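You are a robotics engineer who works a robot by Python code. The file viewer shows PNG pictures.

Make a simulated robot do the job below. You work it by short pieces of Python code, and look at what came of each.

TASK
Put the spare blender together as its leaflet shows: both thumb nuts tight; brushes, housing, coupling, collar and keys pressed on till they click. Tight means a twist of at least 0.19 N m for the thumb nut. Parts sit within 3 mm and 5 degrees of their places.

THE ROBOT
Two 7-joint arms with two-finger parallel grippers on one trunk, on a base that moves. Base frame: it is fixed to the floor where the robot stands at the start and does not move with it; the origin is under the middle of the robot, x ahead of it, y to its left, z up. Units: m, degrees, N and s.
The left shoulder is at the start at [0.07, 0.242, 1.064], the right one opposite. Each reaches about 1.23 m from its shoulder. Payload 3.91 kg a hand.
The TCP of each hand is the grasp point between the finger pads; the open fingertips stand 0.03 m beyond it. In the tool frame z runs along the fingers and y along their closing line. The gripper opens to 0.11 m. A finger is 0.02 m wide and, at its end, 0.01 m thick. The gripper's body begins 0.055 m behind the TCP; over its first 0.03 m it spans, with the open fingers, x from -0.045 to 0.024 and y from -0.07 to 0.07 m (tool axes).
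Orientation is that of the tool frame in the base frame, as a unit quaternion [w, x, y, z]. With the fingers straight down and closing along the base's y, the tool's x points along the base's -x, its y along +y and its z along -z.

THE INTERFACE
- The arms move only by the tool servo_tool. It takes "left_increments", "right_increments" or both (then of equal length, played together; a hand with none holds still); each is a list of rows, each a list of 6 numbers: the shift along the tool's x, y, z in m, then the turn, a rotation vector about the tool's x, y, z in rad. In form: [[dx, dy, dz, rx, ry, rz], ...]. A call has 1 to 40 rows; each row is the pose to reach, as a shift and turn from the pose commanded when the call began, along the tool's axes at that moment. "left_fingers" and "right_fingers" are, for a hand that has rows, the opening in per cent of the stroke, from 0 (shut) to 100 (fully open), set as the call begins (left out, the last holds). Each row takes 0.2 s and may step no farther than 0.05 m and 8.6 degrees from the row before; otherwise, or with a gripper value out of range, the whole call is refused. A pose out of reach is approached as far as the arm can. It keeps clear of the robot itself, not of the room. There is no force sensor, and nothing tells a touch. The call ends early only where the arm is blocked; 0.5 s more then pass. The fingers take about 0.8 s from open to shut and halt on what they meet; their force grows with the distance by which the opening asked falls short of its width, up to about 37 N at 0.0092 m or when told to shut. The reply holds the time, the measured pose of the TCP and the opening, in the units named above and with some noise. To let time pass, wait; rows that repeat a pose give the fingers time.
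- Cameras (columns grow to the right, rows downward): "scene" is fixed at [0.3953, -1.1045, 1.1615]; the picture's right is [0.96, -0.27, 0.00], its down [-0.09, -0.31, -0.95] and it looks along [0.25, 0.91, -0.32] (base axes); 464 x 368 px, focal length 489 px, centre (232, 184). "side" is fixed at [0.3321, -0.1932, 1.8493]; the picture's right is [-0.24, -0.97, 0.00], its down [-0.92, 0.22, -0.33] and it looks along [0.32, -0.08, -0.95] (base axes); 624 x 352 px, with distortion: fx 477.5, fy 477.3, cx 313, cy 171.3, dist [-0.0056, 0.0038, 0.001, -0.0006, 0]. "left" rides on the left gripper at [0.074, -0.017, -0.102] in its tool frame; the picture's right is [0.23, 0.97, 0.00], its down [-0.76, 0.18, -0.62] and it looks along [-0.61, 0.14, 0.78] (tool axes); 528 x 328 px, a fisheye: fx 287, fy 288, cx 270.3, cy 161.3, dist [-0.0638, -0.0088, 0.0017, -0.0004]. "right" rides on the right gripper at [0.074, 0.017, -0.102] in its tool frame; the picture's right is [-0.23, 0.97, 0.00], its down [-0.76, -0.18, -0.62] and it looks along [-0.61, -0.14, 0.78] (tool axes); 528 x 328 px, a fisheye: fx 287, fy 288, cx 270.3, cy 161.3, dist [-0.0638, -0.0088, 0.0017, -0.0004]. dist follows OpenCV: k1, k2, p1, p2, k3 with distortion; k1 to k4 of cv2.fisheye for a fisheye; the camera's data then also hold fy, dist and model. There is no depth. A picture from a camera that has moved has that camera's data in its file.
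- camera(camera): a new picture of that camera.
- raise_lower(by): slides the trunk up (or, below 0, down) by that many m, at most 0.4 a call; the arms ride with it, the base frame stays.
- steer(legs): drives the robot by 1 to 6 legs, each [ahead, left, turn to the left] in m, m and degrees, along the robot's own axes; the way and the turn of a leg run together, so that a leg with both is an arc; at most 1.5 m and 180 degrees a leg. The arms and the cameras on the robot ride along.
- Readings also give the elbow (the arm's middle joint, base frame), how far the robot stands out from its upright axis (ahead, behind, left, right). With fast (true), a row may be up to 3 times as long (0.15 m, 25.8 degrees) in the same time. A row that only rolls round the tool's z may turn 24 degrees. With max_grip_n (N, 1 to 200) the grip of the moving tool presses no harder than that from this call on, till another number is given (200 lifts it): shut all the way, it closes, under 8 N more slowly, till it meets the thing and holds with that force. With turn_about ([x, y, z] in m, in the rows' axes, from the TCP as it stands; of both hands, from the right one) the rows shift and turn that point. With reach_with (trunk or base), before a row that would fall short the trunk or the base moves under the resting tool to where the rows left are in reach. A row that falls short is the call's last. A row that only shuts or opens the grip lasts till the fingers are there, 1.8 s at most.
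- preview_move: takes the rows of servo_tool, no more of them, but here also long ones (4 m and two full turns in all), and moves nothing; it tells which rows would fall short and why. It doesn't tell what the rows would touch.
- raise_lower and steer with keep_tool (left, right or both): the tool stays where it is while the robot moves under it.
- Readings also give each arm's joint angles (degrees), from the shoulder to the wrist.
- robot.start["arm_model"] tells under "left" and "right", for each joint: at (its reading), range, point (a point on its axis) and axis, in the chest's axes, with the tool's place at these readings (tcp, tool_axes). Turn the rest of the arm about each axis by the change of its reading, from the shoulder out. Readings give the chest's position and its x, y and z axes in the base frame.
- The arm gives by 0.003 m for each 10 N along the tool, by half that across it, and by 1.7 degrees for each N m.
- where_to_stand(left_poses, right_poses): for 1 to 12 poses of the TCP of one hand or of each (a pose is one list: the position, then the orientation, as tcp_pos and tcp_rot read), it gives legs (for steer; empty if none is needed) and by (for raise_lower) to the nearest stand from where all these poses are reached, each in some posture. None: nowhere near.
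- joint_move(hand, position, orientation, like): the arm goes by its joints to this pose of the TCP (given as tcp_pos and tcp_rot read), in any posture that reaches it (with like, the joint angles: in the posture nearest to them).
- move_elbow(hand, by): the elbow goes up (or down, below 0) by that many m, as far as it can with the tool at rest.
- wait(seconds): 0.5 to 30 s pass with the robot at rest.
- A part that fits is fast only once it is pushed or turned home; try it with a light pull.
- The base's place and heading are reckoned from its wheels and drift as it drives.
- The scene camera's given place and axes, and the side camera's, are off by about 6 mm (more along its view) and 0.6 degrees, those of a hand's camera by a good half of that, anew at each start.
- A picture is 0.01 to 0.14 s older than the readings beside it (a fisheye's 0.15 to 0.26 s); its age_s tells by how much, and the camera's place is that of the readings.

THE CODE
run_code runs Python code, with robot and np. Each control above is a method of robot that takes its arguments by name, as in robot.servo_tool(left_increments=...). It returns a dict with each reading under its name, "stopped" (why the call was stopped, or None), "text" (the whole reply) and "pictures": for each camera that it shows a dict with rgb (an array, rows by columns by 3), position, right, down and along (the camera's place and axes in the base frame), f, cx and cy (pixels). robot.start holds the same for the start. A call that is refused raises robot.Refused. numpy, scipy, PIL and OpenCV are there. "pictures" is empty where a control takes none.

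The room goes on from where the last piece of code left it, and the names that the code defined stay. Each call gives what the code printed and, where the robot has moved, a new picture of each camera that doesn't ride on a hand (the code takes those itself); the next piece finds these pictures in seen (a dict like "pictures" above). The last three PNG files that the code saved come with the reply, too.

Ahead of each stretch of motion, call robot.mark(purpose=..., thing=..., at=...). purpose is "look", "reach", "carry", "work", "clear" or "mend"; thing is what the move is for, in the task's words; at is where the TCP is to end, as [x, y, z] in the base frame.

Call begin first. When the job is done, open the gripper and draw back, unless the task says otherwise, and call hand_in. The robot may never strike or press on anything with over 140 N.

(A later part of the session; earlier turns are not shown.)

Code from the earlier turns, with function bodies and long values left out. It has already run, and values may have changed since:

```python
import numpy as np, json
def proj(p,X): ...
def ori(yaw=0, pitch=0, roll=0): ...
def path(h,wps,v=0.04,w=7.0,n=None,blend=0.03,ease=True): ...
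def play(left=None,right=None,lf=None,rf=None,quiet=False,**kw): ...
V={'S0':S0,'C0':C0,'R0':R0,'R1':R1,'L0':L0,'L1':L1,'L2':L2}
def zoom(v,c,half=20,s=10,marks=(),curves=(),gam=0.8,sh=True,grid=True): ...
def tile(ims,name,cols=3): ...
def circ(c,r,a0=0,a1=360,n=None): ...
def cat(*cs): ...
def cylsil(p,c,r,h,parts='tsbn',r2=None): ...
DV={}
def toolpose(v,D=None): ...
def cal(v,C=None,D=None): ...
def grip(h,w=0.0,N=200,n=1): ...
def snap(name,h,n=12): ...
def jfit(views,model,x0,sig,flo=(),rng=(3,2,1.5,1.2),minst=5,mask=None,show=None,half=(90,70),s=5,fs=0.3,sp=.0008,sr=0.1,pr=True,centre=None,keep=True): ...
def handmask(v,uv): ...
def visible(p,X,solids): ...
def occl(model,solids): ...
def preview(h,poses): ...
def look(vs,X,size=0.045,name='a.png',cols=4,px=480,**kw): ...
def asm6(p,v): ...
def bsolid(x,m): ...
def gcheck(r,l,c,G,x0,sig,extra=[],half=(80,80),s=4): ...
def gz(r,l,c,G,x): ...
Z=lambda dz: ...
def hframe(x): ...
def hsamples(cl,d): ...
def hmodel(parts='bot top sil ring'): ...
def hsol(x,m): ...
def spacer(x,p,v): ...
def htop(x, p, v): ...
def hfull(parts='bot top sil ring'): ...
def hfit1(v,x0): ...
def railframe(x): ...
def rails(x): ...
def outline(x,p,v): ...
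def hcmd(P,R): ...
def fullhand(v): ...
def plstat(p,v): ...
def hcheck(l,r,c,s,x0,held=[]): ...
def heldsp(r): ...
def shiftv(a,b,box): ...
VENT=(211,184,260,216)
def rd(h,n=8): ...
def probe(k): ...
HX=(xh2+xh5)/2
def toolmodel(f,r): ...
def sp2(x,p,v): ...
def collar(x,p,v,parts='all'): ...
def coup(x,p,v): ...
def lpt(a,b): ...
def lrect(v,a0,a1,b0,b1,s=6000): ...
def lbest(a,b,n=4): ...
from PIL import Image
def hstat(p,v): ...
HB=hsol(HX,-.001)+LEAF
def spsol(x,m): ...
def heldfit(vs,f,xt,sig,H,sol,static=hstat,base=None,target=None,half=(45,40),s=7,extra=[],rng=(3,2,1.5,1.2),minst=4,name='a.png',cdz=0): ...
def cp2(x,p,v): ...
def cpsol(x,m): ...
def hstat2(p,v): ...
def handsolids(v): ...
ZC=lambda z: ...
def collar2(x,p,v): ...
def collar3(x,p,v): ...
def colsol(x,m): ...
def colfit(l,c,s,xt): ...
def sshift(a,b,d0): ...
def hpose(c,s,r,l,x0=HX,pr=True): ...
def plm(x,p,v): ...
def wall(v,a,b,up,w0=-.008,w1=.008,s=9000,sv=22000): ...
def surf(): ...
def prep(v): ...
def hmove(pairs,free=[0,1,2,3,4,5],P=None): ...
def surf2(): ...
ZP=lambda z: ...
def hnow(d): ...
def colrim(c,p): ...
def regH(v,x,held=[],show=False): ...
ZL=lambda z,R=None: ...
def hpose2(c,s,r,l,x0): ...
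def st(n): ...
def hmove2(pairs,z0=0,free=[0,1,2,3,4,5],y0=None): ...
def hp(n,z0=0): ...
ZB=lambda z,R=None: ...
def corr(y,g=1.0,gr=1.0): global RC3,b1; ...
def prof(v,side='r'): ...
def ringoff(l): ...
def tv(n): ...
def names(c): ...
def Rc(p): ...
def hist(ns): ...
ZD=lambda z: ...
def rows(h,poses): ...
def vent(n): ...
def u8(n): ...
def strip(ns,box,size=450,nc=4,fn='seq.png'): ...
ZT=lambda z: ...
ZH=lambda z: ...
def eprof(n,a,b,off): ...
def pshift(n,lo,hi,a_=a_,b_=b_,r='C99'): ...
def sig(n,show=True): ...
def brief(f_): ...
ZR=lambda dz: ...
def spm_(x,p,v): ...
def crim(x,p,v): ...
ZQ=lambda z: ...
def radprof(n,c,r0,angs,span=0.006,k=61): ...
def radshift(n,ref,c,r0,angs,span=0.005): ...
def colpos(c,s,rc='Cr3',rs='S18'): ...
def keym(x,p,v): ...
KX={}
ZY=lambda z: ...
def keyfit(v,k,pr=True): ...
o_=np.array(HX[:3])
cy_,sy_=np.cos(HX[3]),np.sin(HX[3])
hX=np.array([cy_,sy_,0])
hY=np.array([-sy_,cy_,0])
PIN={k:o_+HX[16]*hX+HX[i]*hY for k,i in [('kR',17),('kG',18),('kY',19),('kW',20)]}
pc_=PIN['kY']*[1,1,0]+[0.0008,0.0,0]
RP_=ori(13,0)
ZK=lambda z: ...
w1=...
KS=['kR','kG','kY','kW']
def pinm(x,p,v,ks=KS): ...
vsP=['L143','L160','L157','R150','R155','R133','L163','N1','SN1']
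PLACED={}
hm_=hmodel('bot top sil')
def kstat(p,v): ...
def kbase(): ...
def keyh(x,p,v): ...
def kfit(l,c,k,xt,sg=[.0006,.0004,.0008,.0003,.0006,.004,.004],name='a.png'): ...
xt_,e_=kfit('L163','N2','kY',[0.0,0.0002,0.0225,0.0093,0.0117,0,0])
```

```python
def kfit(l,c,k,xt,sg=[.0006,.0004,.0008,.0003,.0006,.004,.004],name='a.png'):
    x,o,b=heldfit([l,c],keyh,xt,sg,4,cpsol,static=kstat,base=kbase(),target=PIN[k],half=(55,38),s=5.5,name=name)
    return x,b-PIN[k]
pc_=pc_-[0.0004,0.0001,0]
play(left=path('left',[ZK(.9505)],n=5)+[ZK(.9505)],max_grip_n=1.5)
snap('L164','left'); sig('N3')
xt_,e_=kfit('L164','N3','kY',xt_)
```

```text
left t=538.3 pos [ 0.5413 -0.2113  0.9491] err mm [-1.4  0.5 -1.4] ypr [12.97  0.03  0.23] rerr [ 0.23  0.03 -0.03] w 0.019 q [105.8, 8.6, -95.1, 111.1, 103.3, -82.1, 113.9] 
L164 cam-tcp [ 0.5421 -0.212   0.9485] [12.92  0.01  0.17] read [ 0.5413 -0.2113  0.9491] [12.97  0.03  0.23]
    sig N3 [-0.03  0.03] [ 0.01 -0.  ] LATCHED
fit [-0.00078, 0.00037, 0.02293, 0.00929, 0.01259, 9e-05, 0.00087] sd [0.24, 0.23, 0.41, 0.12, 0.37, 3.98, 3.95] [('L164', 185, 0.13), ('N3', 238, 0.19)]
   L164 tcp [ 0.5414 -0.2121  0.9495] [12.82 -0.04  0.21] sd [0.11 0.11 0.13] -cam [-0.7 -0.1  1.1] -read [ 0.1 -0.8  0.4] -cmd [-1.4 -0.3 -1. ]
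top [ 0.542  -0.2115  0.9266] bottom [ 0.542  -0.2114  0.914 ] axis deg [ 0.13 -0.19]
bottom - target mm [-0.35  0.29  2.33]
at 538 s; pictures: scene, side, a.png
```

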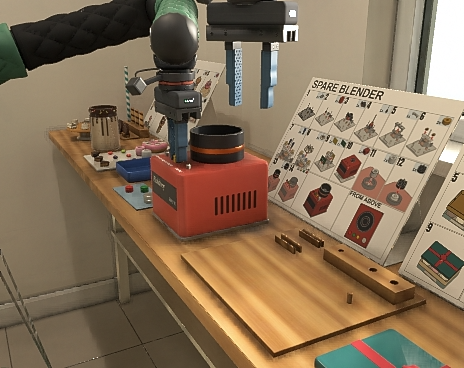

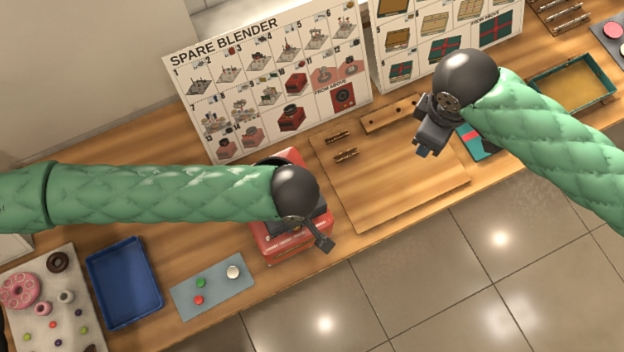

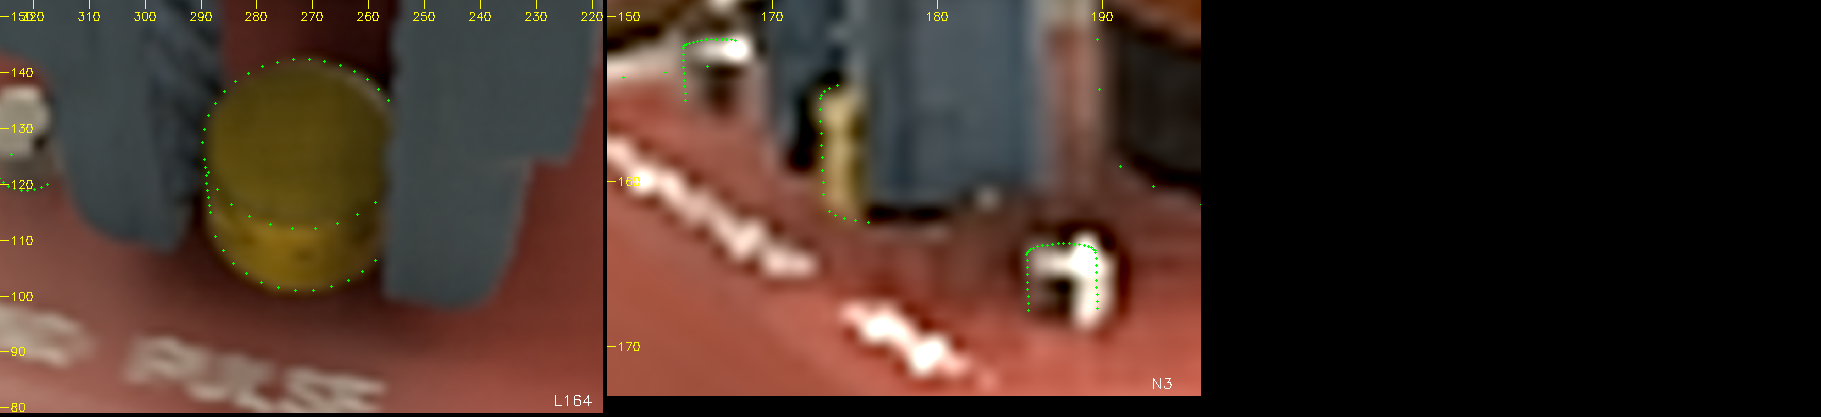

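```python
from scipy.ndimage import gaussian_filter as gf_
LF_=['H3','I_7','J2','K0','K1','K2','K5','M0','M1','N0','N1','C94','C97','C98','C99']
def hpass(n,box):
    a=V[n]['rgb'][box[1]-8:box[3]+8,box[0]-8:box[2]+8].astype(float); a=a@np.array([.5,.35,.15])
    a=gf_(a,0.7); return (a/gf_(a,4)-1)
TPL={b:np.mean([hpass(n,b) for n in LF_],0) for b in (VENT,(155,178,180,204))}
def fsh(n,b):
    T_=TPL[b]; gy,gx=np.gradient(T_); s_=(slice(8,-8),slice(8,-8)); I_=hpass(n,b)
    q=np.linalg.lstsq(np.c_[-gx[s_].ravel(),-gy[s_].ravel(),T_[s_].ravel(),np.ones(T_[s_].size)],I_[s_].ravel(),rcond=None)[0]
    return q[:2]/q[2]
def sig2(n): return np.round(np.r_[fsh(n,VENT),fsh(n,(155,178,180,204))],3)
for n in LF_+['C100','C101','C102','CC_c','M7','N2','N3']: print(n,sig2(n))
def sig(n,show=True):
    snap(n,'scene'); q=sig2(n); ok=np.abs(q).max()<0.035
    print('    sig',n,q,'LATCHED' if ok else 'off'); return ok
pc_=pc_+[0.0003,-0.0002,0]
play(left=path('left',[ZK(.948)],n=2)+[ZK(.948)])
snap('L165','left'); sig('N4')
xt_,e_=kfit('L165','N4','kY',np.r_[xt_[:3],0.0093,0.012,0,0],sg=[.0006,.0004,.001,.0002,.0002,.004,.004])
```

```text
H3 [ 0.014 -0.009  0.006  0.014]
I_7 [ 0.013 -0.01   0.012  0.009]
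J2 [-0.007  0.007 -0.001  0.001]
K0 [-0.009  0.005 -0.006 -0.002]
K1 [-0.008  0.005 -0.007 -0.003]
K2 [-0.009  0.008 -0.007 -0.001]
K5 [-0.009  0.003 -0.002  0.001]
M0 [-0.009  0.006  0.001  0.003]
M1 [-0.008  0.005  0.001 -0.006]
N0 [-0.008 -0.     0.001 -0.003]
N1 [-0.009  0.009 -0.013  0.002]
C94 [ 0.013 -0.009  0.003 -0.005]
C97 [ 0.013 -0.008  0.004 -0.003]
C98 [ 0.011 -0.006  0.001 -0.006]
C99 [ 0.013 -0.005  0.008 -0.   ]
C100 [0.014 0.052 0.009 0.053]
C101 [0.017 0.048 0.011 0.052]
C102 [0.016 0.05  0.013 0.049]
CC_c [-0.212  0.037 -0.152 -0.108]
M7 [-0.008  0.008  0.008  0.   ]
N2 [-0.009  0.008 -0.001  0.004]
N3 [-0.008  0.01  -0.001  0.001]
left t=539.0 pos [ 0.5426 -0.2115  0.9486] err mm [-0.4  0.5  0.6] ypr [12.97  0.03  0.23] rerr [ 0.23  0.03 -0.03] w 0.0189 q [105.7, 8.5, -95.2, 111.0, 103.2, -82.0, 113.9] 
L165 cam-tcp [ 0.5422 -0.2127  0.9466] [12.88  0.03  0.33] read [ 0.5426 -0.2115  0.9486] [12.97  0.03  0.23]
    sig N4 [-0.008  0.01  -0.007 -0.001] LATCHED
fit [-0.00092, 0.00051, 0.0234, 0.00939, 0.0121, 0.00018, 0.00032] sd [0.23, 0.24, 0.39, 0.11, 0.19, 3.99, 3.96] [('L165', 184, 0.14), ('N4', 240, 0.2)]
   L165 tcp [ 0.542  -0.2127  0.9483] [12.79 -0.04  0.29] sd [0.11 0.12 0.13] -cam [-0.2 -0.1  1.6] -read [-0.6 -1.2 -0.3] -cmd [-1.1 -0.7  0.3]
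top [ 0.5427 -0.2119  0.9249] bottom [ 0.5427 -0.2118  0.9128] axis deg [ 0.13 -0.29]
bottom - target mm [ 0.34 -0.12  1.08]
at 539 s; pictures: scene, side, a.png
```

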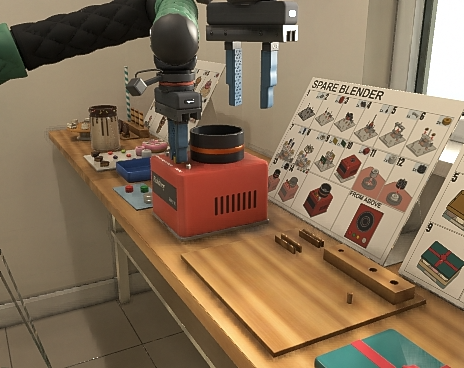

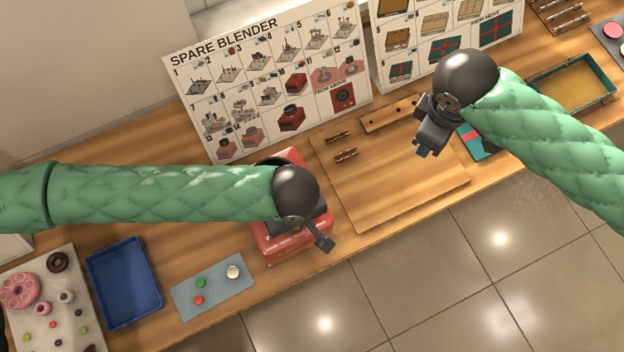

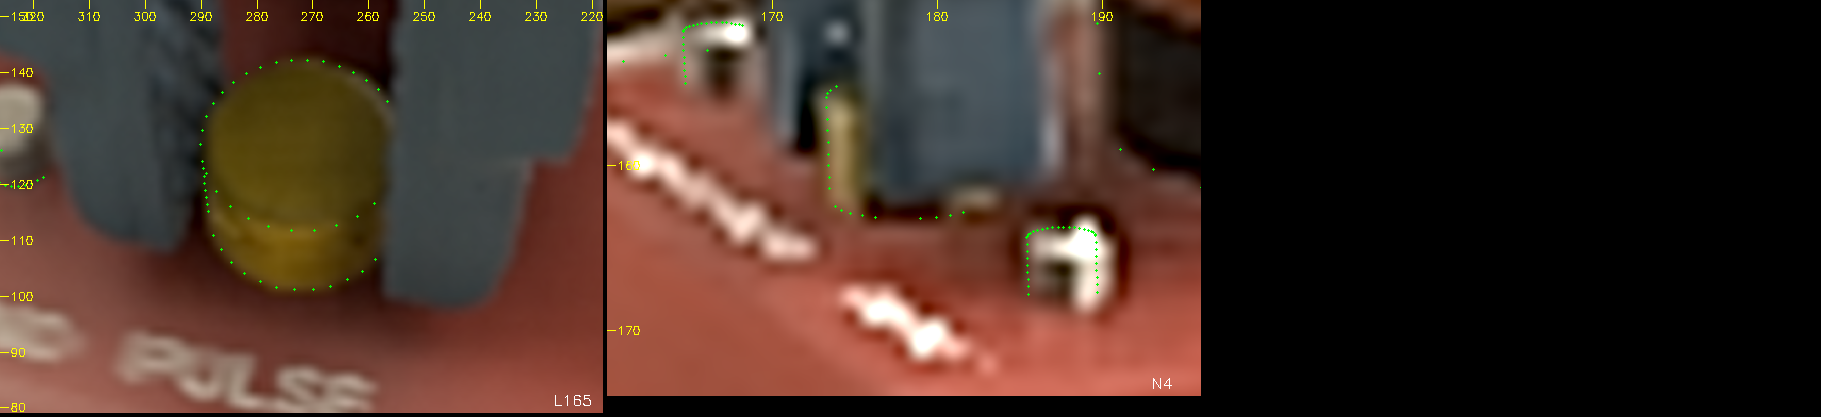

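```python
robot.mark(purpose='work',thing='yellow key',at=[pc_[0],pc_[1],0.955])
play(left=[ZK(.948)]+path('left',[ZK(.964)],n=2),lf=0.025,max_grip_n=200)
snap('L166','left'); sig('N5')
def kplaced(l,c,k,x0,name='a.png',sg=[.001,.001,.001,.0002,.0003]):
    DV.pop(l,None)
    hs=handsolids(l); body=[('c',np.array(x0[:3])+[0,0,.001],x0[3]+.0015,x0[4]+.002)]
    old=PLACED.pop(k,None)
    m2=occl(lambda x,p,v:kstat(p,v),hs+body+kbase()); m1=occl(keyh,hs+kbase())
    mm=lambda x,p,v:cat(m1(x,p,v),m2(x,p,v))
    vs=[l]+([c] if c else [])
    jfit([l],m2,[0.],[1.],flo=[l],mask=handmask,minst=4,pr=False,rng=(5,4,3,2))
    x=jfit(vs,mm,x0,sg,flo=[l],mask=handmask,minst=3,rng=(3,2,1.5,1.2))
    if old is not None: PLACED[k]=old
    print('   key',k,'top - pin base mm',np.round((x[:3]-PIN[k])*1e3,2),'r,h',np.round(x[3:5]*1e3,2))
    ims=[]
    for v in vs:
        p=cal(v); hf,s_=((40,32),9) if v==l else ((20,16),18)
        ims.append(zoom(v,proj(p,x[None,:3]-[0,0,.005])[0],hf,s_,curves=[proj(p,m1(x,p,v)[0]),proj(p,m2(x,p,v)[0])]))
    tile(ims,name,2); return x
ky1=kplaced('L166','N5','kY',list(PIN['kY']+[0,0,0.0135])+[0.0093,0.012])
```

```text
left t=540.4 pos [ 0.5421 -0.2113  0.9625] err mm [-0.9  0.7 -1.5] ypr [12.97 -0.09  0.24] rerr [ 0.21  0.14 -0.03] w 0.0246 q [106.3, 8.7, -94.2, 110.8, 104.2, -82.9, 113.6] 
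L166 cam-tcp [ 0.5419 -0.2121  0.9628] [12.94 -0.02  0.36] read [ 0.5421 -0.2113  0.9625] [12.97 -0.09  0.24]
    sig N5 [-0.007  0.003 -0.004 -0.001] LATCHED
fit [0.5422, -0.21159, 0.92549, 0.00938, 0.01205] sd [0.17, 0.16, 0.34, 0.08, 0.25] [('L166', 214, 0.14), ('N5', 284, 0.2)]
   L166 tcp [ 0.5419 -0.2122  0.9606] [12.84 -0.09  0.35] sd [0.12 0.12 0.14] -cam [ 0.  -0.1 -2.2] -read [-0.2 -0.9 -1.9] -cmd [-1.1 -0.2 -3.4]
   key kY top - pin base mm [-0.13  0.12 13.8 ] r,h [ 9.38 12.05]
at 540 s; pictures: scene, side, a.png
```

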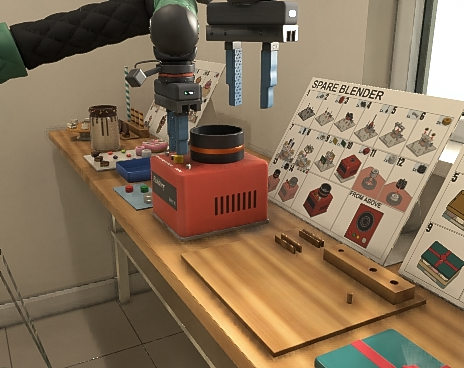

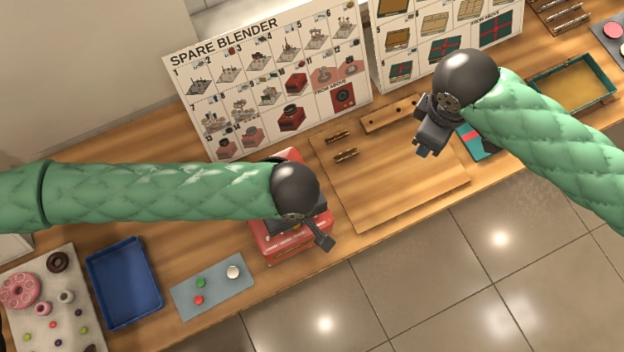

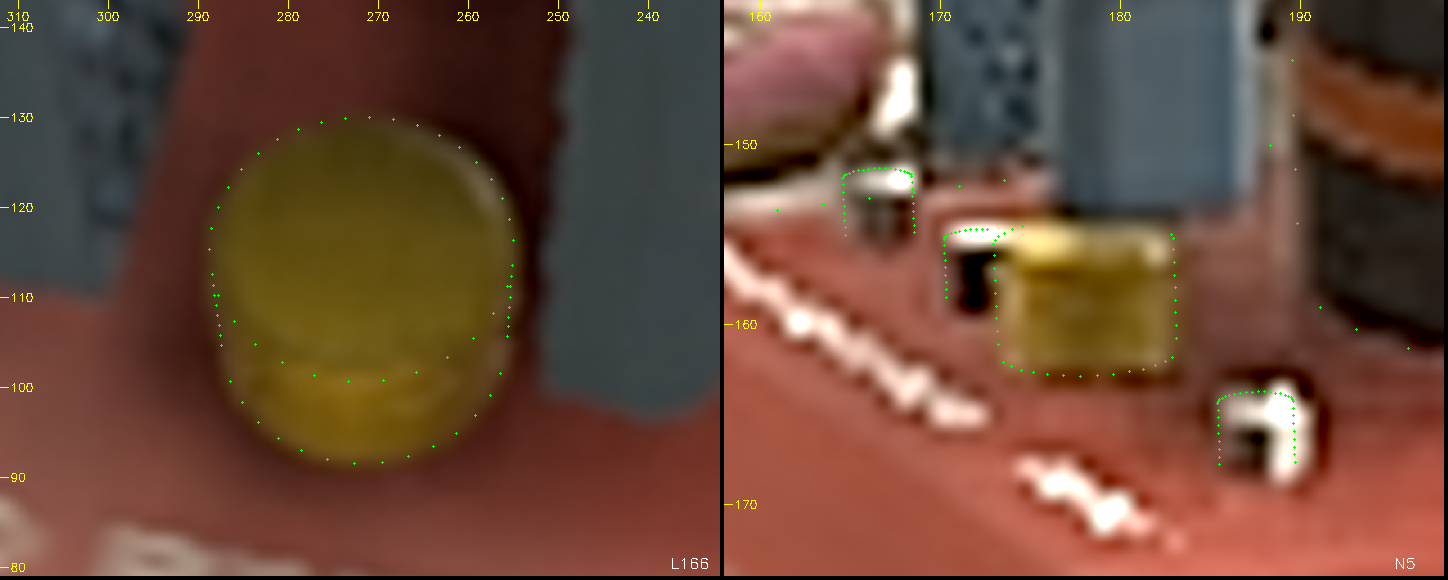

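```python
play(left=[ZK(.964),ZK(.963)]+path('left',[ZK(.9535)],n=5,ease=False),lf=0.003)
snap('L167','left'); sig('N6')
KB=(172,156,185,166)
print(np.round(shiftv('N5','N6',KB),2))
strip(['N5','N6'],(160,140,200,175),size=800,nc=2,fn='a.png')
```

```text
left t=542.4 pos [ 0.5426 -0.2111  0.9556] err mm [-0.4  0.9  2.1] ypr [12.97 -0.09  0.24] rerr [ 0.21  0.14 -0.03] w 0.0036 q [105.8, 8.6, -94.6, 110.9, 103.6, -82.6, 113.8] 
L167 cam-tcp [ 0.5434 -0.2134  0.9546] [12.97  0.01  0.35] read [ 0.5426 -0.2111  0.9556] [12.97 -0.09  0.24]
    sig N6 [-0.01   0.008 -0.007 -0.003] LATCHED
[ 0.19 -0.39]
at 542 s; pictures: scene, side, a.png
```

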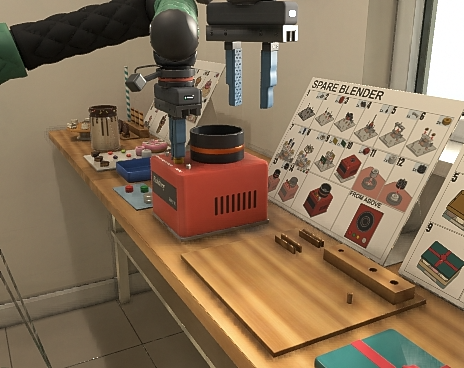

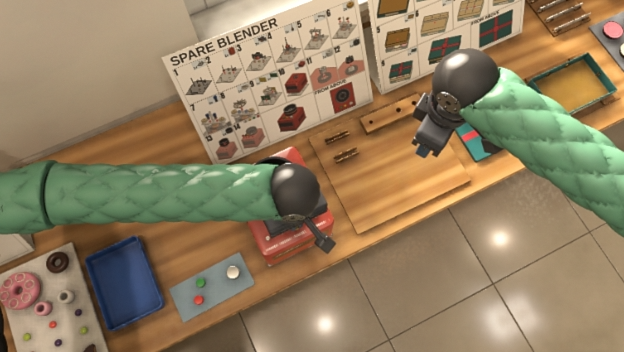

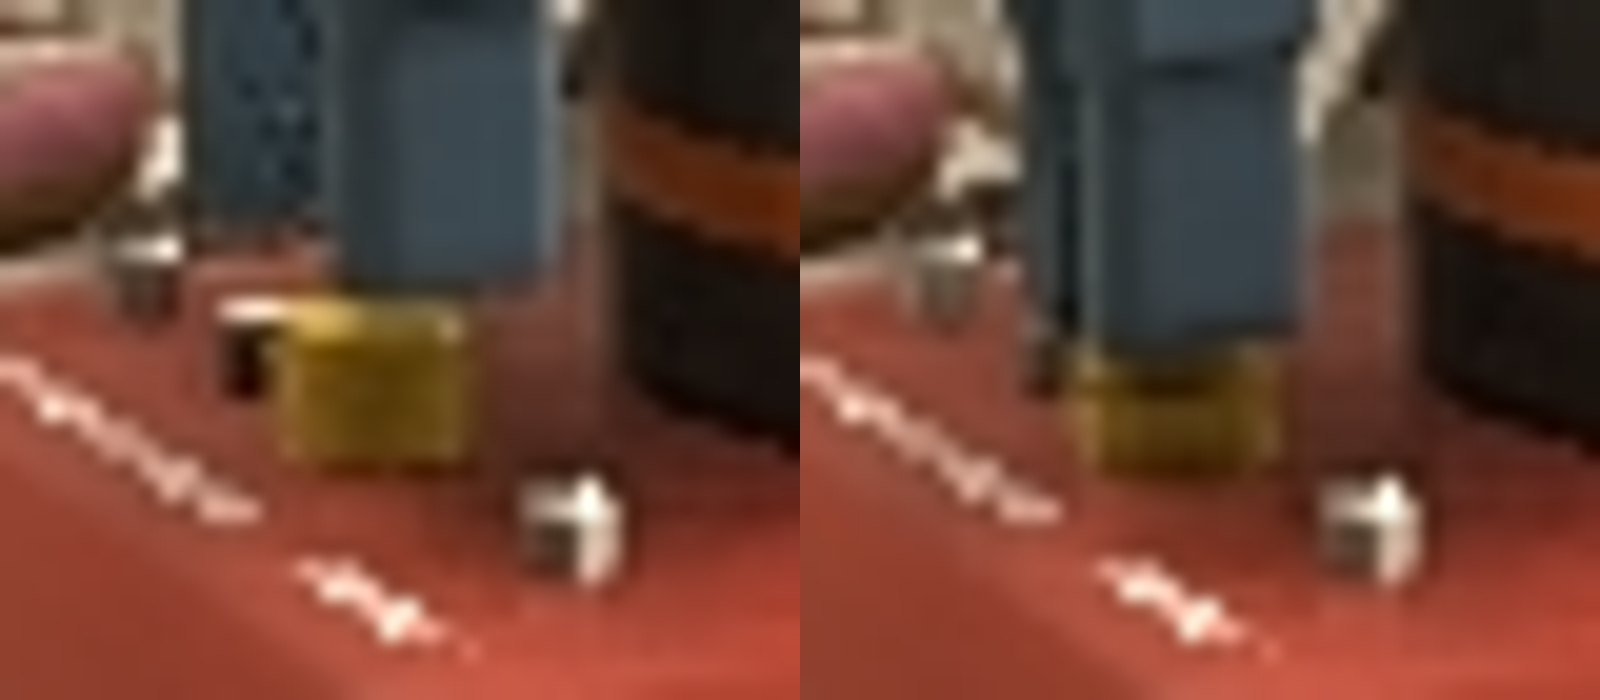

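```python
play(left=[ZK(.9515)])
sig('N7'); snap('L168','left')
play(left=[ZK(.957),ZK(.968),ZK(.968)])
snap('L169','left'); sig('N8')
ky2=kplaced('L169','N8','kY',list(PIN['kY']+[0,0,0.0122])+[0.00938,0.01205],sg=[.001,.001,.001,.0001,.0001])
strip(['N5','N6','N7','N8'],(160,140,200,175),size=450,nc=4,fn='b.png')
```

```text
left t=542.8 pos [ 0.5427 -0.2111  0.9555] err mm [-0.3  0.9  4. ] ypr [12.97 -0.1   0.13] rerr [ 0.1   0.13 -0.03] w 0.0036 q [105.8, 8.6, -94.6, 110.9, 103.6, -82.6, 113.7] 
    sig N7 [-0.01   0.01  -0.006  0.   ] LATCHED
L168 cam-tcp [ 0.5434 -0.2133  0.9546] [12.96  0.    0.28] read [ 0.5427 -0.2111  0.9555] [12.97 -0.1   0.13]
left t=543.7 pos [ 0.542  -0.212   0.9672] err mm [-1.   0.  -0.8] ypr [12.97 -0.09  0.24] rerr [ 0.21  0.14 -0.03] w 0.0035 q [106.4, 8.7, -93.7, 110.7, 104.4, -83.4, 113.6] 
L169 cam-tcp [ 0.5416 -0.214   0.9676] [12.97 -0.06  0.31] read [ 0.542  -0.212   0.9672] [12.97 -0.09  0.24]
    sig N8 [-0.007  0.003  0.001 -0.   ] LATCHED
fit [0.54249, -0.21157, 0.92427, 0.00939, 0.01209] sd [0.19, 0.25, 0.27, 0.09, 0.1] [('L169', 211, 0.12), ('N8', 303, 0.22)]
   L169 tcp [ 0.5421 -0.2134  0.9664] [12.83 -0.06  0.34] sd [0.12 0.12 0.15] -cam [ 0.5  0.6 -1.2] -read [ 0.1 -1.4 -0.8] -cmd [-1.  -1.4 -1.6]
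   key kY top - pin base mm [ 0.15  0.14 12.57] r,h [ 9.39 12.09]
at 544 s; pictures: scene, side, a.png, b.png
```

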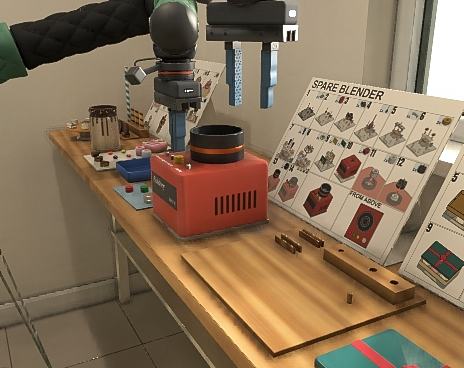

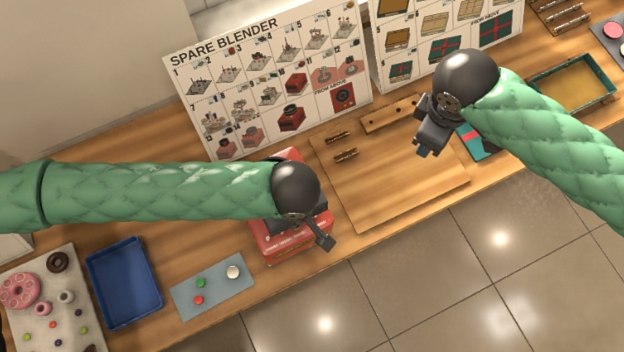

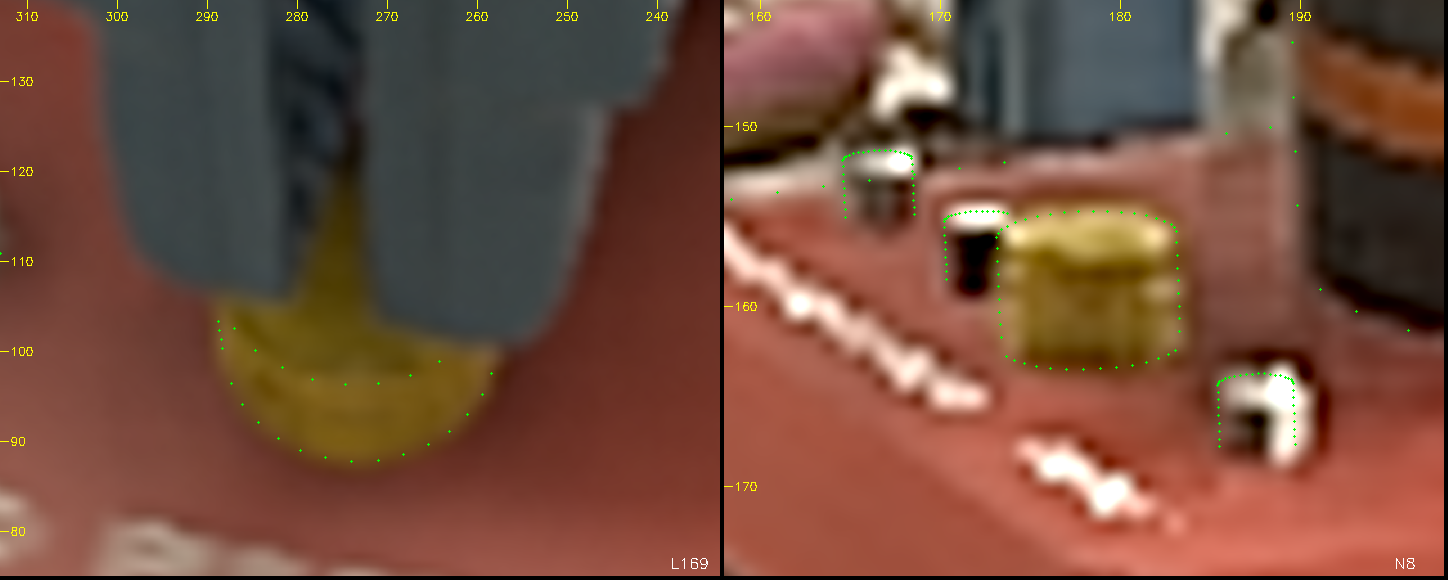

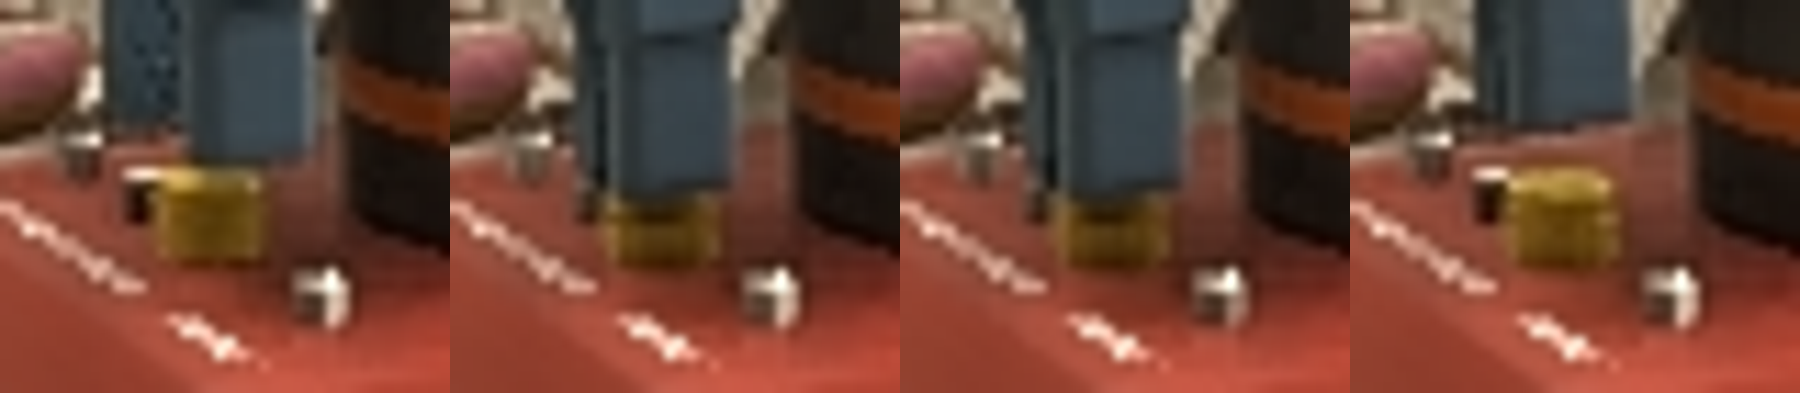

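```python
PLACED['kY']=ky2.copy()
RD_=ori(-50,0)
def tokey(k,via):
    global kk,ZG
    kk=np.array([KX[k][0]+0.0018,KX[k][1]+0.0008,0]); ZG=lambda z:(kk+[0,0,z],RD_)
    w1=path('left',via+[ZG(.90),ZG(.846 if k!='kW' else .852)],v=0.045,w=8,blend=0.025)
    return w1
robot.mark(purpose='reach',thing='green key',at=[KX['kG'][0],KX['kG'][1],0.82])
w1=tokey('kG',[(np.array([0.530,-0.19,0.985]),ori(8,0)),(np.array([0.497,-0.04,0.965]),ori(-40,0))])
print(len(w1))
play(left=w1+[w1[-1]],lf=0.032)
snap('L170','left'); sig('O0'); snap('SO0','side')
KX['kG'][3:5]=[0.0093,0.012]; KX['kG'][2]=0.7967; KX['kR'][3:5]=[0.0093,0.012]; KX['kR'][2]=0.7967
xg_,d_=keyfit('L170','kG')
```

```text
12
left t=546.4 pos [0.4965 0.015  0.8437] err mm [ 0.2  2.1 -2.3] ypr [-49.95  -0.16  -0.2 ] rerr [-0.01  0.26  0.05] w 0.0324 q [95.0, 33.6, -97.9, 134.0, 89.3, -83.4, 50.2] 
L170 cam-tcp [0.4957 0.0142 0.845 ] [-50.14  -0.19  -0.13] read [0.4965 0.015  0.8437] [-49.95  -0.16  -0.2 ]
    sig O0 [-0.008  0.004 -0.008 -0.011] LATCHED
fit [0.49506, 0.01404, 0.79664, 0.00912, 0.01204] sd [0.33, 0.25, 0.79, 0.09, 0.44] [('L170', 60, 0.14)]
   key in tool mm [ 0.11 -0.47 48.39] world [ -0.62  -0.17 -48.39]
at 546 s; pictures: scene, side, a.png
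```

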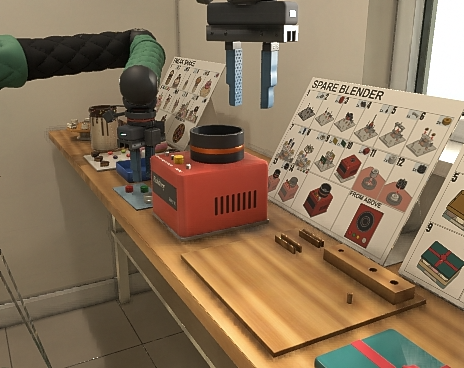

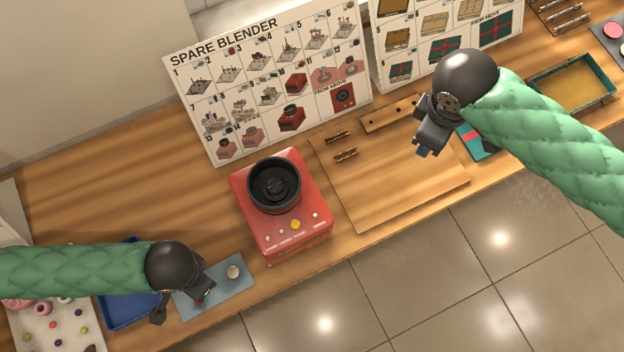

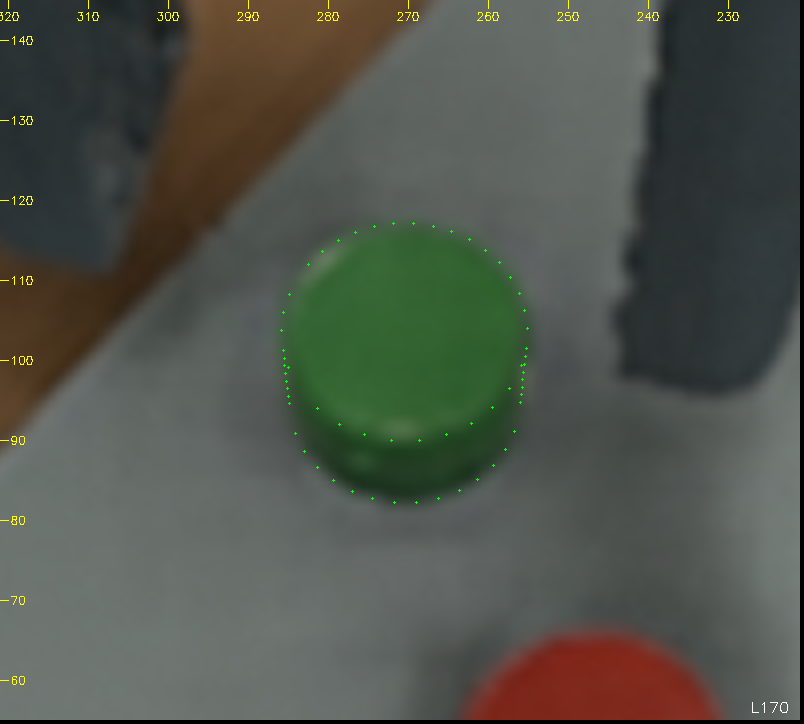

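```python
def pickcarry(k,d_,nl,nc,zg=.8203,w0=0.027):
    global kk,pc_,RP_,ZK
    kk=kk+np.r_[0.7*d_[:2],0]
    play(left=path('left',[ZG(zg)],n=4),lf=w0)
    grip('left',0.0,10,1)
    snap(nl+'g','left'); x,d=keyfit(nl+'g',k)
    t_,R_t=toolpose(nl+'g'); xt=np.r_[R_t.T@d,x[3],x[4],0,0]
    pc_=PIN[k]*[1,1,0]+[0.0008,0.0002,0]-np.r_[d[:2],0]*0.7; RP_=RD_; ZK=lambda z:(pc_+[0,0,z],RP_)
    return xt
xt_=pickcarry('kG',d_,'L171','O1')
robot.mark(purpose='carry',thing='green key',at=[pc_[0],pc_[1],0.948])
w1=path('left',[ZG(.87),(np.array([0.495,-0.04,0.975]),RD_),(np.array([0.522,-0.165,0.98]),RD_),ZK(.977),ZK(.960)],v=0.04,w=8,blend=0.02)
play(left=w1+[ZK(.960)])
snap('L171','left'); sig('O1')
xt_[3:5]=[0.0093,0.012]
SG=[.0006,.0004,.0005,.0001,.0001,.004,.004]
xt_,e_=kfit('L171','O1','kG',xt_,sg=SG)
```

```text
left t=547.5 pos [0.4943 0.0131 0.8185] err mm [-1.6  0.3 -1.8] ypr [-50.05  -0.21  -0.1 ] rerr [ 0.1   0.21 -0.05] w 0.0265 q [93.1, 33.3, -99.4, 133.9, 86.1, -82.7, 50.7] 
left t=548.7 pos [0.4954 0.0126 0.8187] err mm [-0.5 -0.2 -1.6] ypr [-50.05   0.11   0.3 ] rerr [ 0.11 -0.3  -0.05] w 0.018 q [93.1, 33.2, -99.5, 134.0, 85.8, -82.8, 50.9] 
L171g cam-tcp [0.4943 0.0125 0.8186] [-49.99   0.03   0.31] read [0.4954 0.0126 0.8187] [-50.05   0.11   0.3 ]
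fit [0.49433, 0.01301, 0.79658, 0.00899, 0.01198] sd [0.43, 0.32, 0.78, 0.13, 0.43] [('L171g', 22, 0.06)]
   key in tool mm [ 0.44  0.22 22.06] world [ -0.02   0.55 -22.06]
left t=551.4 pos [ 0.5359 -0.1826  0.9578] err mm [-0.5  0.1 -2.2] ypr [-50.05  -0.06  -0.15] rerr [-0.06  0.15 -0.05] w 0.018 q [101.9, 11.9, -90.4, 114.4, 101.1, -86.9, 52.1] 
L171 cam-tcp [ 0.5345 -0.1844  0.9568] [-50.14  -0.08  -0.03] read [ 0.5359 -0.1826  0.9578] [-50.05  -0.06  -0.15]
    sig O1 [-0.007  0.006  0.01  -0.   ] LATCHED
fit [-9e-05, 0.00026, 0.02275, 0.00933, 0.01202, -0.00027, 0.00019] sd [0.19, 0.21, 0.3, 0.07, 0.1, 3.98, 3.96] [('L171', 170, 0.17), ('O1', 292, 0.21)]
   L171 tcp [ 0.5349 -0.1832  0.9576] [-50.08  -0.07   0.12] sd [0.13 0.1  0.24] -cam [0.4 1.2 0.8] -read [-1.  -0.6 -0.2] -cmd [-1.5 -0.5 -2.4]
top [ 0.5352 -0.183   0.9348] bottom [ 0.5352 -0.183   0.9228] axis deg [-0.03 -0.13]
bottom - target mm [-0.4  -0.49 11.12]
at 551 s; pictures: scene, side, a.png
```

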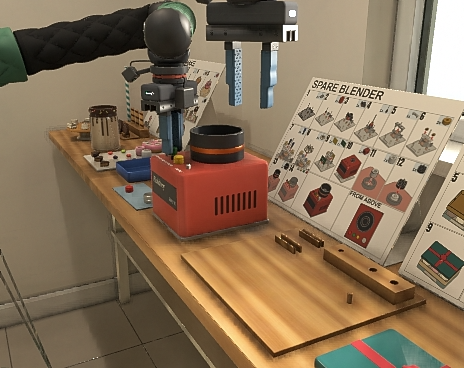

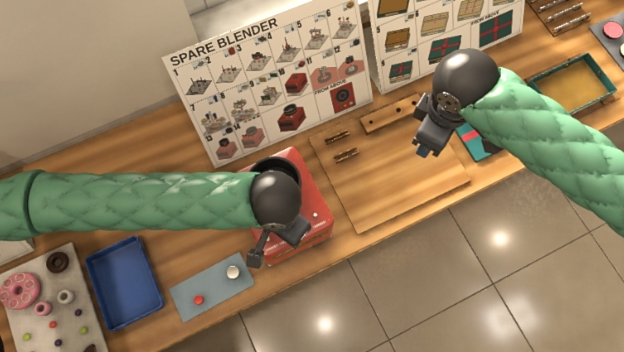

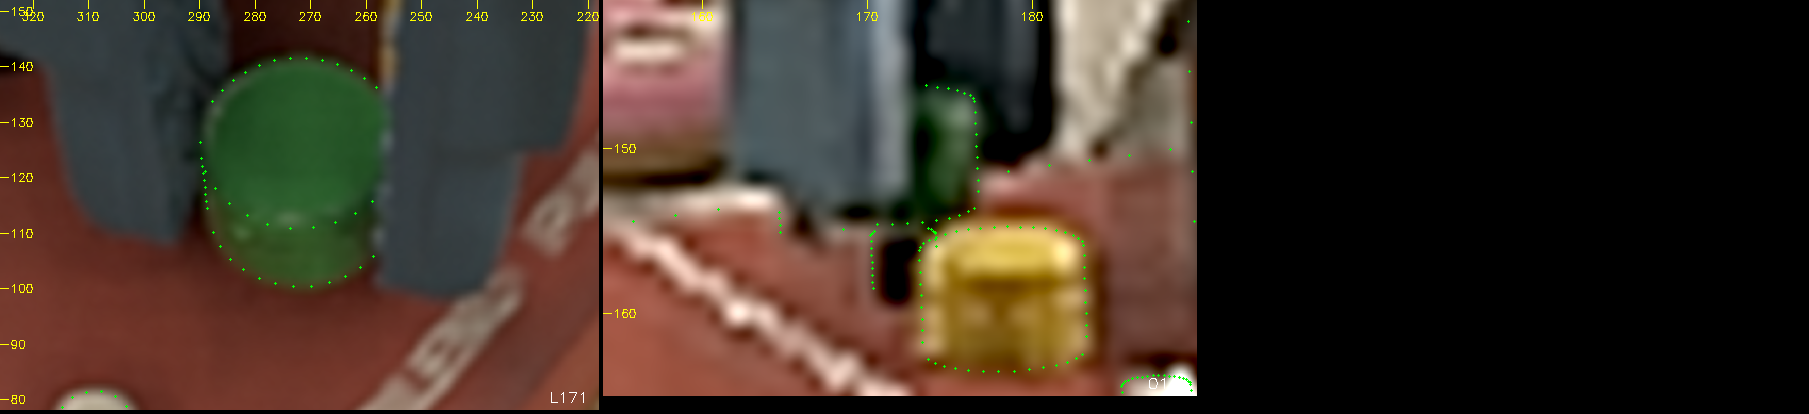

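```python
pc_=pc_+[0.0003,0.0004,0]
play(left=path('left',[ZK(.9508)],n=5)+[ZK(.9508)],max_grip_n=1.5)
snap('L172','left'); sig('O2')
xt_[3]=0.0091
xt2,e_=kfit('L172','O2','kG',xt_,sg=SG)
```

```text
left t=552.7 pos [ 0.5351 -0.1823  0.9487] err mm [-1.6 -0.  -2.1] ypr [-50.05  -0.36  -0.04] rerr [ 0.25  0.26 -0.05] w 0.0183 q [101.4, 11.8, -90.9, 114.3, 100.5, -86.7, 52.1] 
L172 cam-tcp [ 0.5355 -0.1831  0.9473] [-49.97  -0.28  -0.2 ] read [ 0.5351 -0.1823  0.9487] [-50.05  -0.36  -0.04]
    sig O2 [-0.007  0.008  0.008 -0.001] LATCHED
fit [-0.00035, 0.0004, 0.02291, 0.00919, 0.01204, -0.0002, -0.00019] sd [0.2, 0.21, 0.31, 0.07, 0.1, 3.98, 3.96] [('L172', 170, 0.14), ('O2', 271, 0.22)]
   L172 tcp [ 0.5359 -0.1829  0.9491] [-50.03  -0.31   0.04] sd [0.13 0.09 0.25] -cam [0.4 0.1 1.8] -read [ 0.8 -0.6  0.4] -cmd [-0.8 -0.7 -1.7]
top [ 0.5363 -0.1829  0.9262] bottom [ 0.5363 -0.1828  0.9142] axis deg [ 0.18 -0.24]
bottom - target mm [ 0.73 -0.29  2.47]
at 553 s; pictures: scene, side, a.png
```

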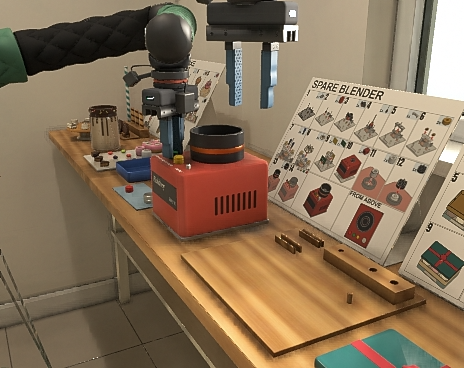

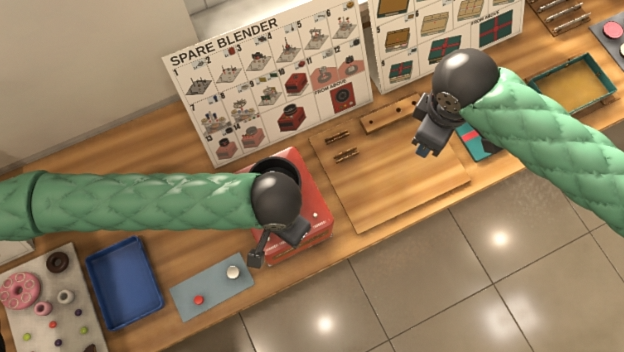

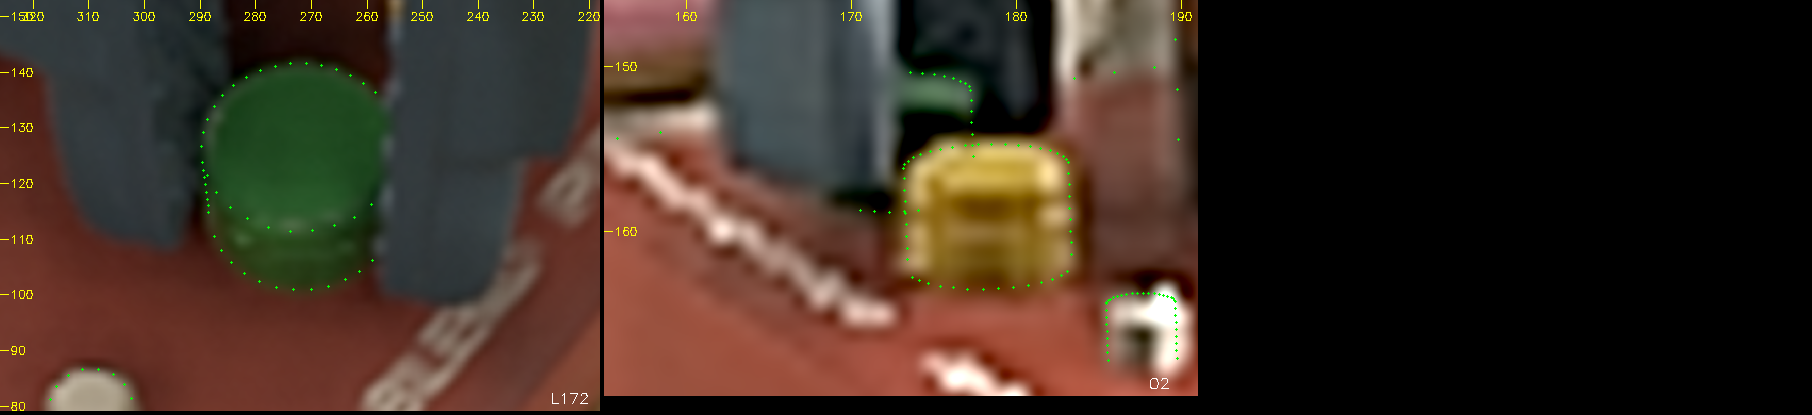

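```python
pc_=pc_+[-0.0005,0.0001,0]
play(left=[ZK(.9498)]*2)
snap('L173','left'); sig('O3')
xt2,e_=kfit('L173','O3','kG',xt_,sg=SG)
```

```text
left t=553.2 pos [ 0.5358 -0.1825  0.949 ] err mm [-0.4 -0.3 -0.8] ypr [-50.05  -0.15   0.06] rerr [ 0.15  0.06 -0.05] w 0.0183 q [101.3, 11.9, -90.9, 114.5, 100.4, -86.7, 52.2] 
L173 cam-tcp [ 0.536  -0.1829  0.9474] [-50.02  -0.1   -0.02] read [ 0.5358 -0.1825  0.949 ] [-50.05  -0.15   0.06]
    sig O3 [-0.008  0.006  0.    -0.001] LATCHED
fit [-0.00026, 0.00024, 0.02281, 0.00916, 0.01204, -0.0002, -0.0002] sd [0.2, 0.22, 0.31, 0.07, 0.1, 3.98, 3.96] [('L173', 175, 0.16), ('O3', 267, 0.22)]
   L173 tcp [ 0.5356 -0.183   0.9484] [-50.    -0.2    0.15] sd [0.12 0.1  0.23] -cam [-0.5 -0.1  1.1] -read [-0.2 -0.5 -0.6] -cmd [-0.6 -0.8 -1.4]
top [ 0.5359 -0.1829  0.9256] bottom [ 0.5359 -0.1829  0.9136] axis deg [ 0.02 -0.24]
bottom - target mm [ 0.32 -0.37  1.89]
at 553 s; pictures: scene, side, a.png
```

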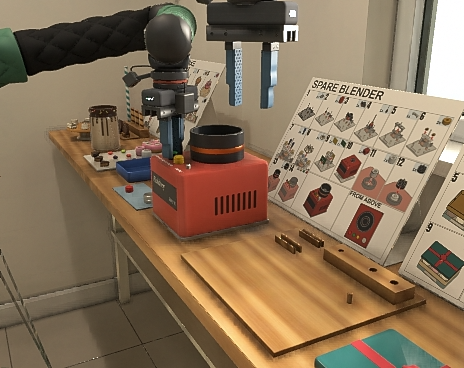

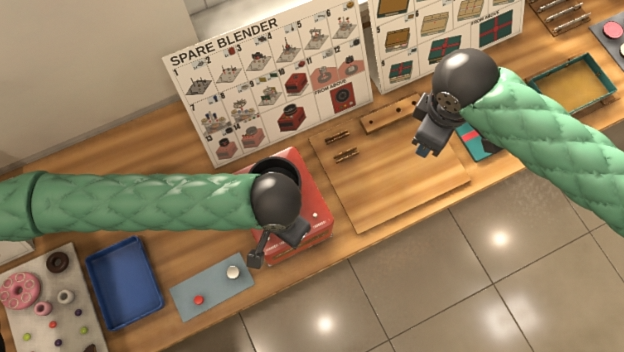

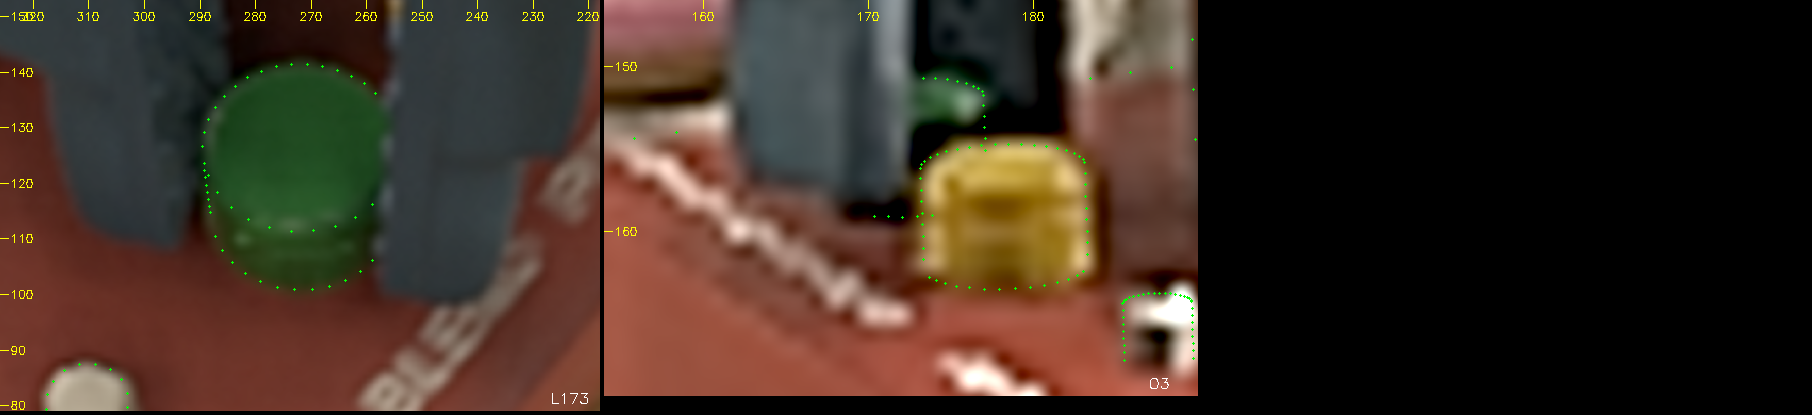

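```python
robot.mark(purpose='work',thing='green key',at=[pc_[0],pc_[1],0.955])
play(left=[ZK(.9498)]+path('left',[ZK(.9645)],n=2),lf=0.0235,max_grip_n=200)
snap('L174','left'); sig('O4')
kg1=kplaced('L174','O4','kG',list(PIN['kG']+[0,0,0.0137])+[0.00915,0.01205],sg=[.001,.001,.0005,.0001,.0001])
```

```text
left t=554.6 pos [ 0.5355 -0.1827  0.9624] err mm [-0.7 -0.5 -2.1] ypr [-50.05  -0.36  -0.04] rerr [ 0.25  0.26 -0.05] w 0.0233 q [102.0, 12.0, -90.0, 114.3, 101.5, -87.5, 52.1] 
L174 cam-tcp [ 0.534  -0.1828  0.9608] [-50.04  -0.25  -0.06] read [ 0.5355 -0.1827  0.9624] [-50.05  -0.36  -0.04]
    sig O4 [-0.008  0.004  0.012  0.001] LATCHED
fit [0.53558, -0.18237, 0.92528, 0.00928, 0.01207] sd [0.17, 0.15, 0.26, 0.06, 0.1] [('L174', 202, 0.19), ('O4', 288, 0.2)]
   L174 tcp [ 0.5348 -0.1828  0.9609] [-50.08  -0.26   0.05] sd [0.13 0.11 0.25] -cam [0.8 0.1 0.2] -read [-0.7 -0.1 -1.5] -cmd [-1.4 -0.6 -3.6]
   key kG top - pin base mm [ 0.01  0.14 13.58] r,h [ 9.28 12.07]
at 555 s; pictures: scene, side, a.png
```

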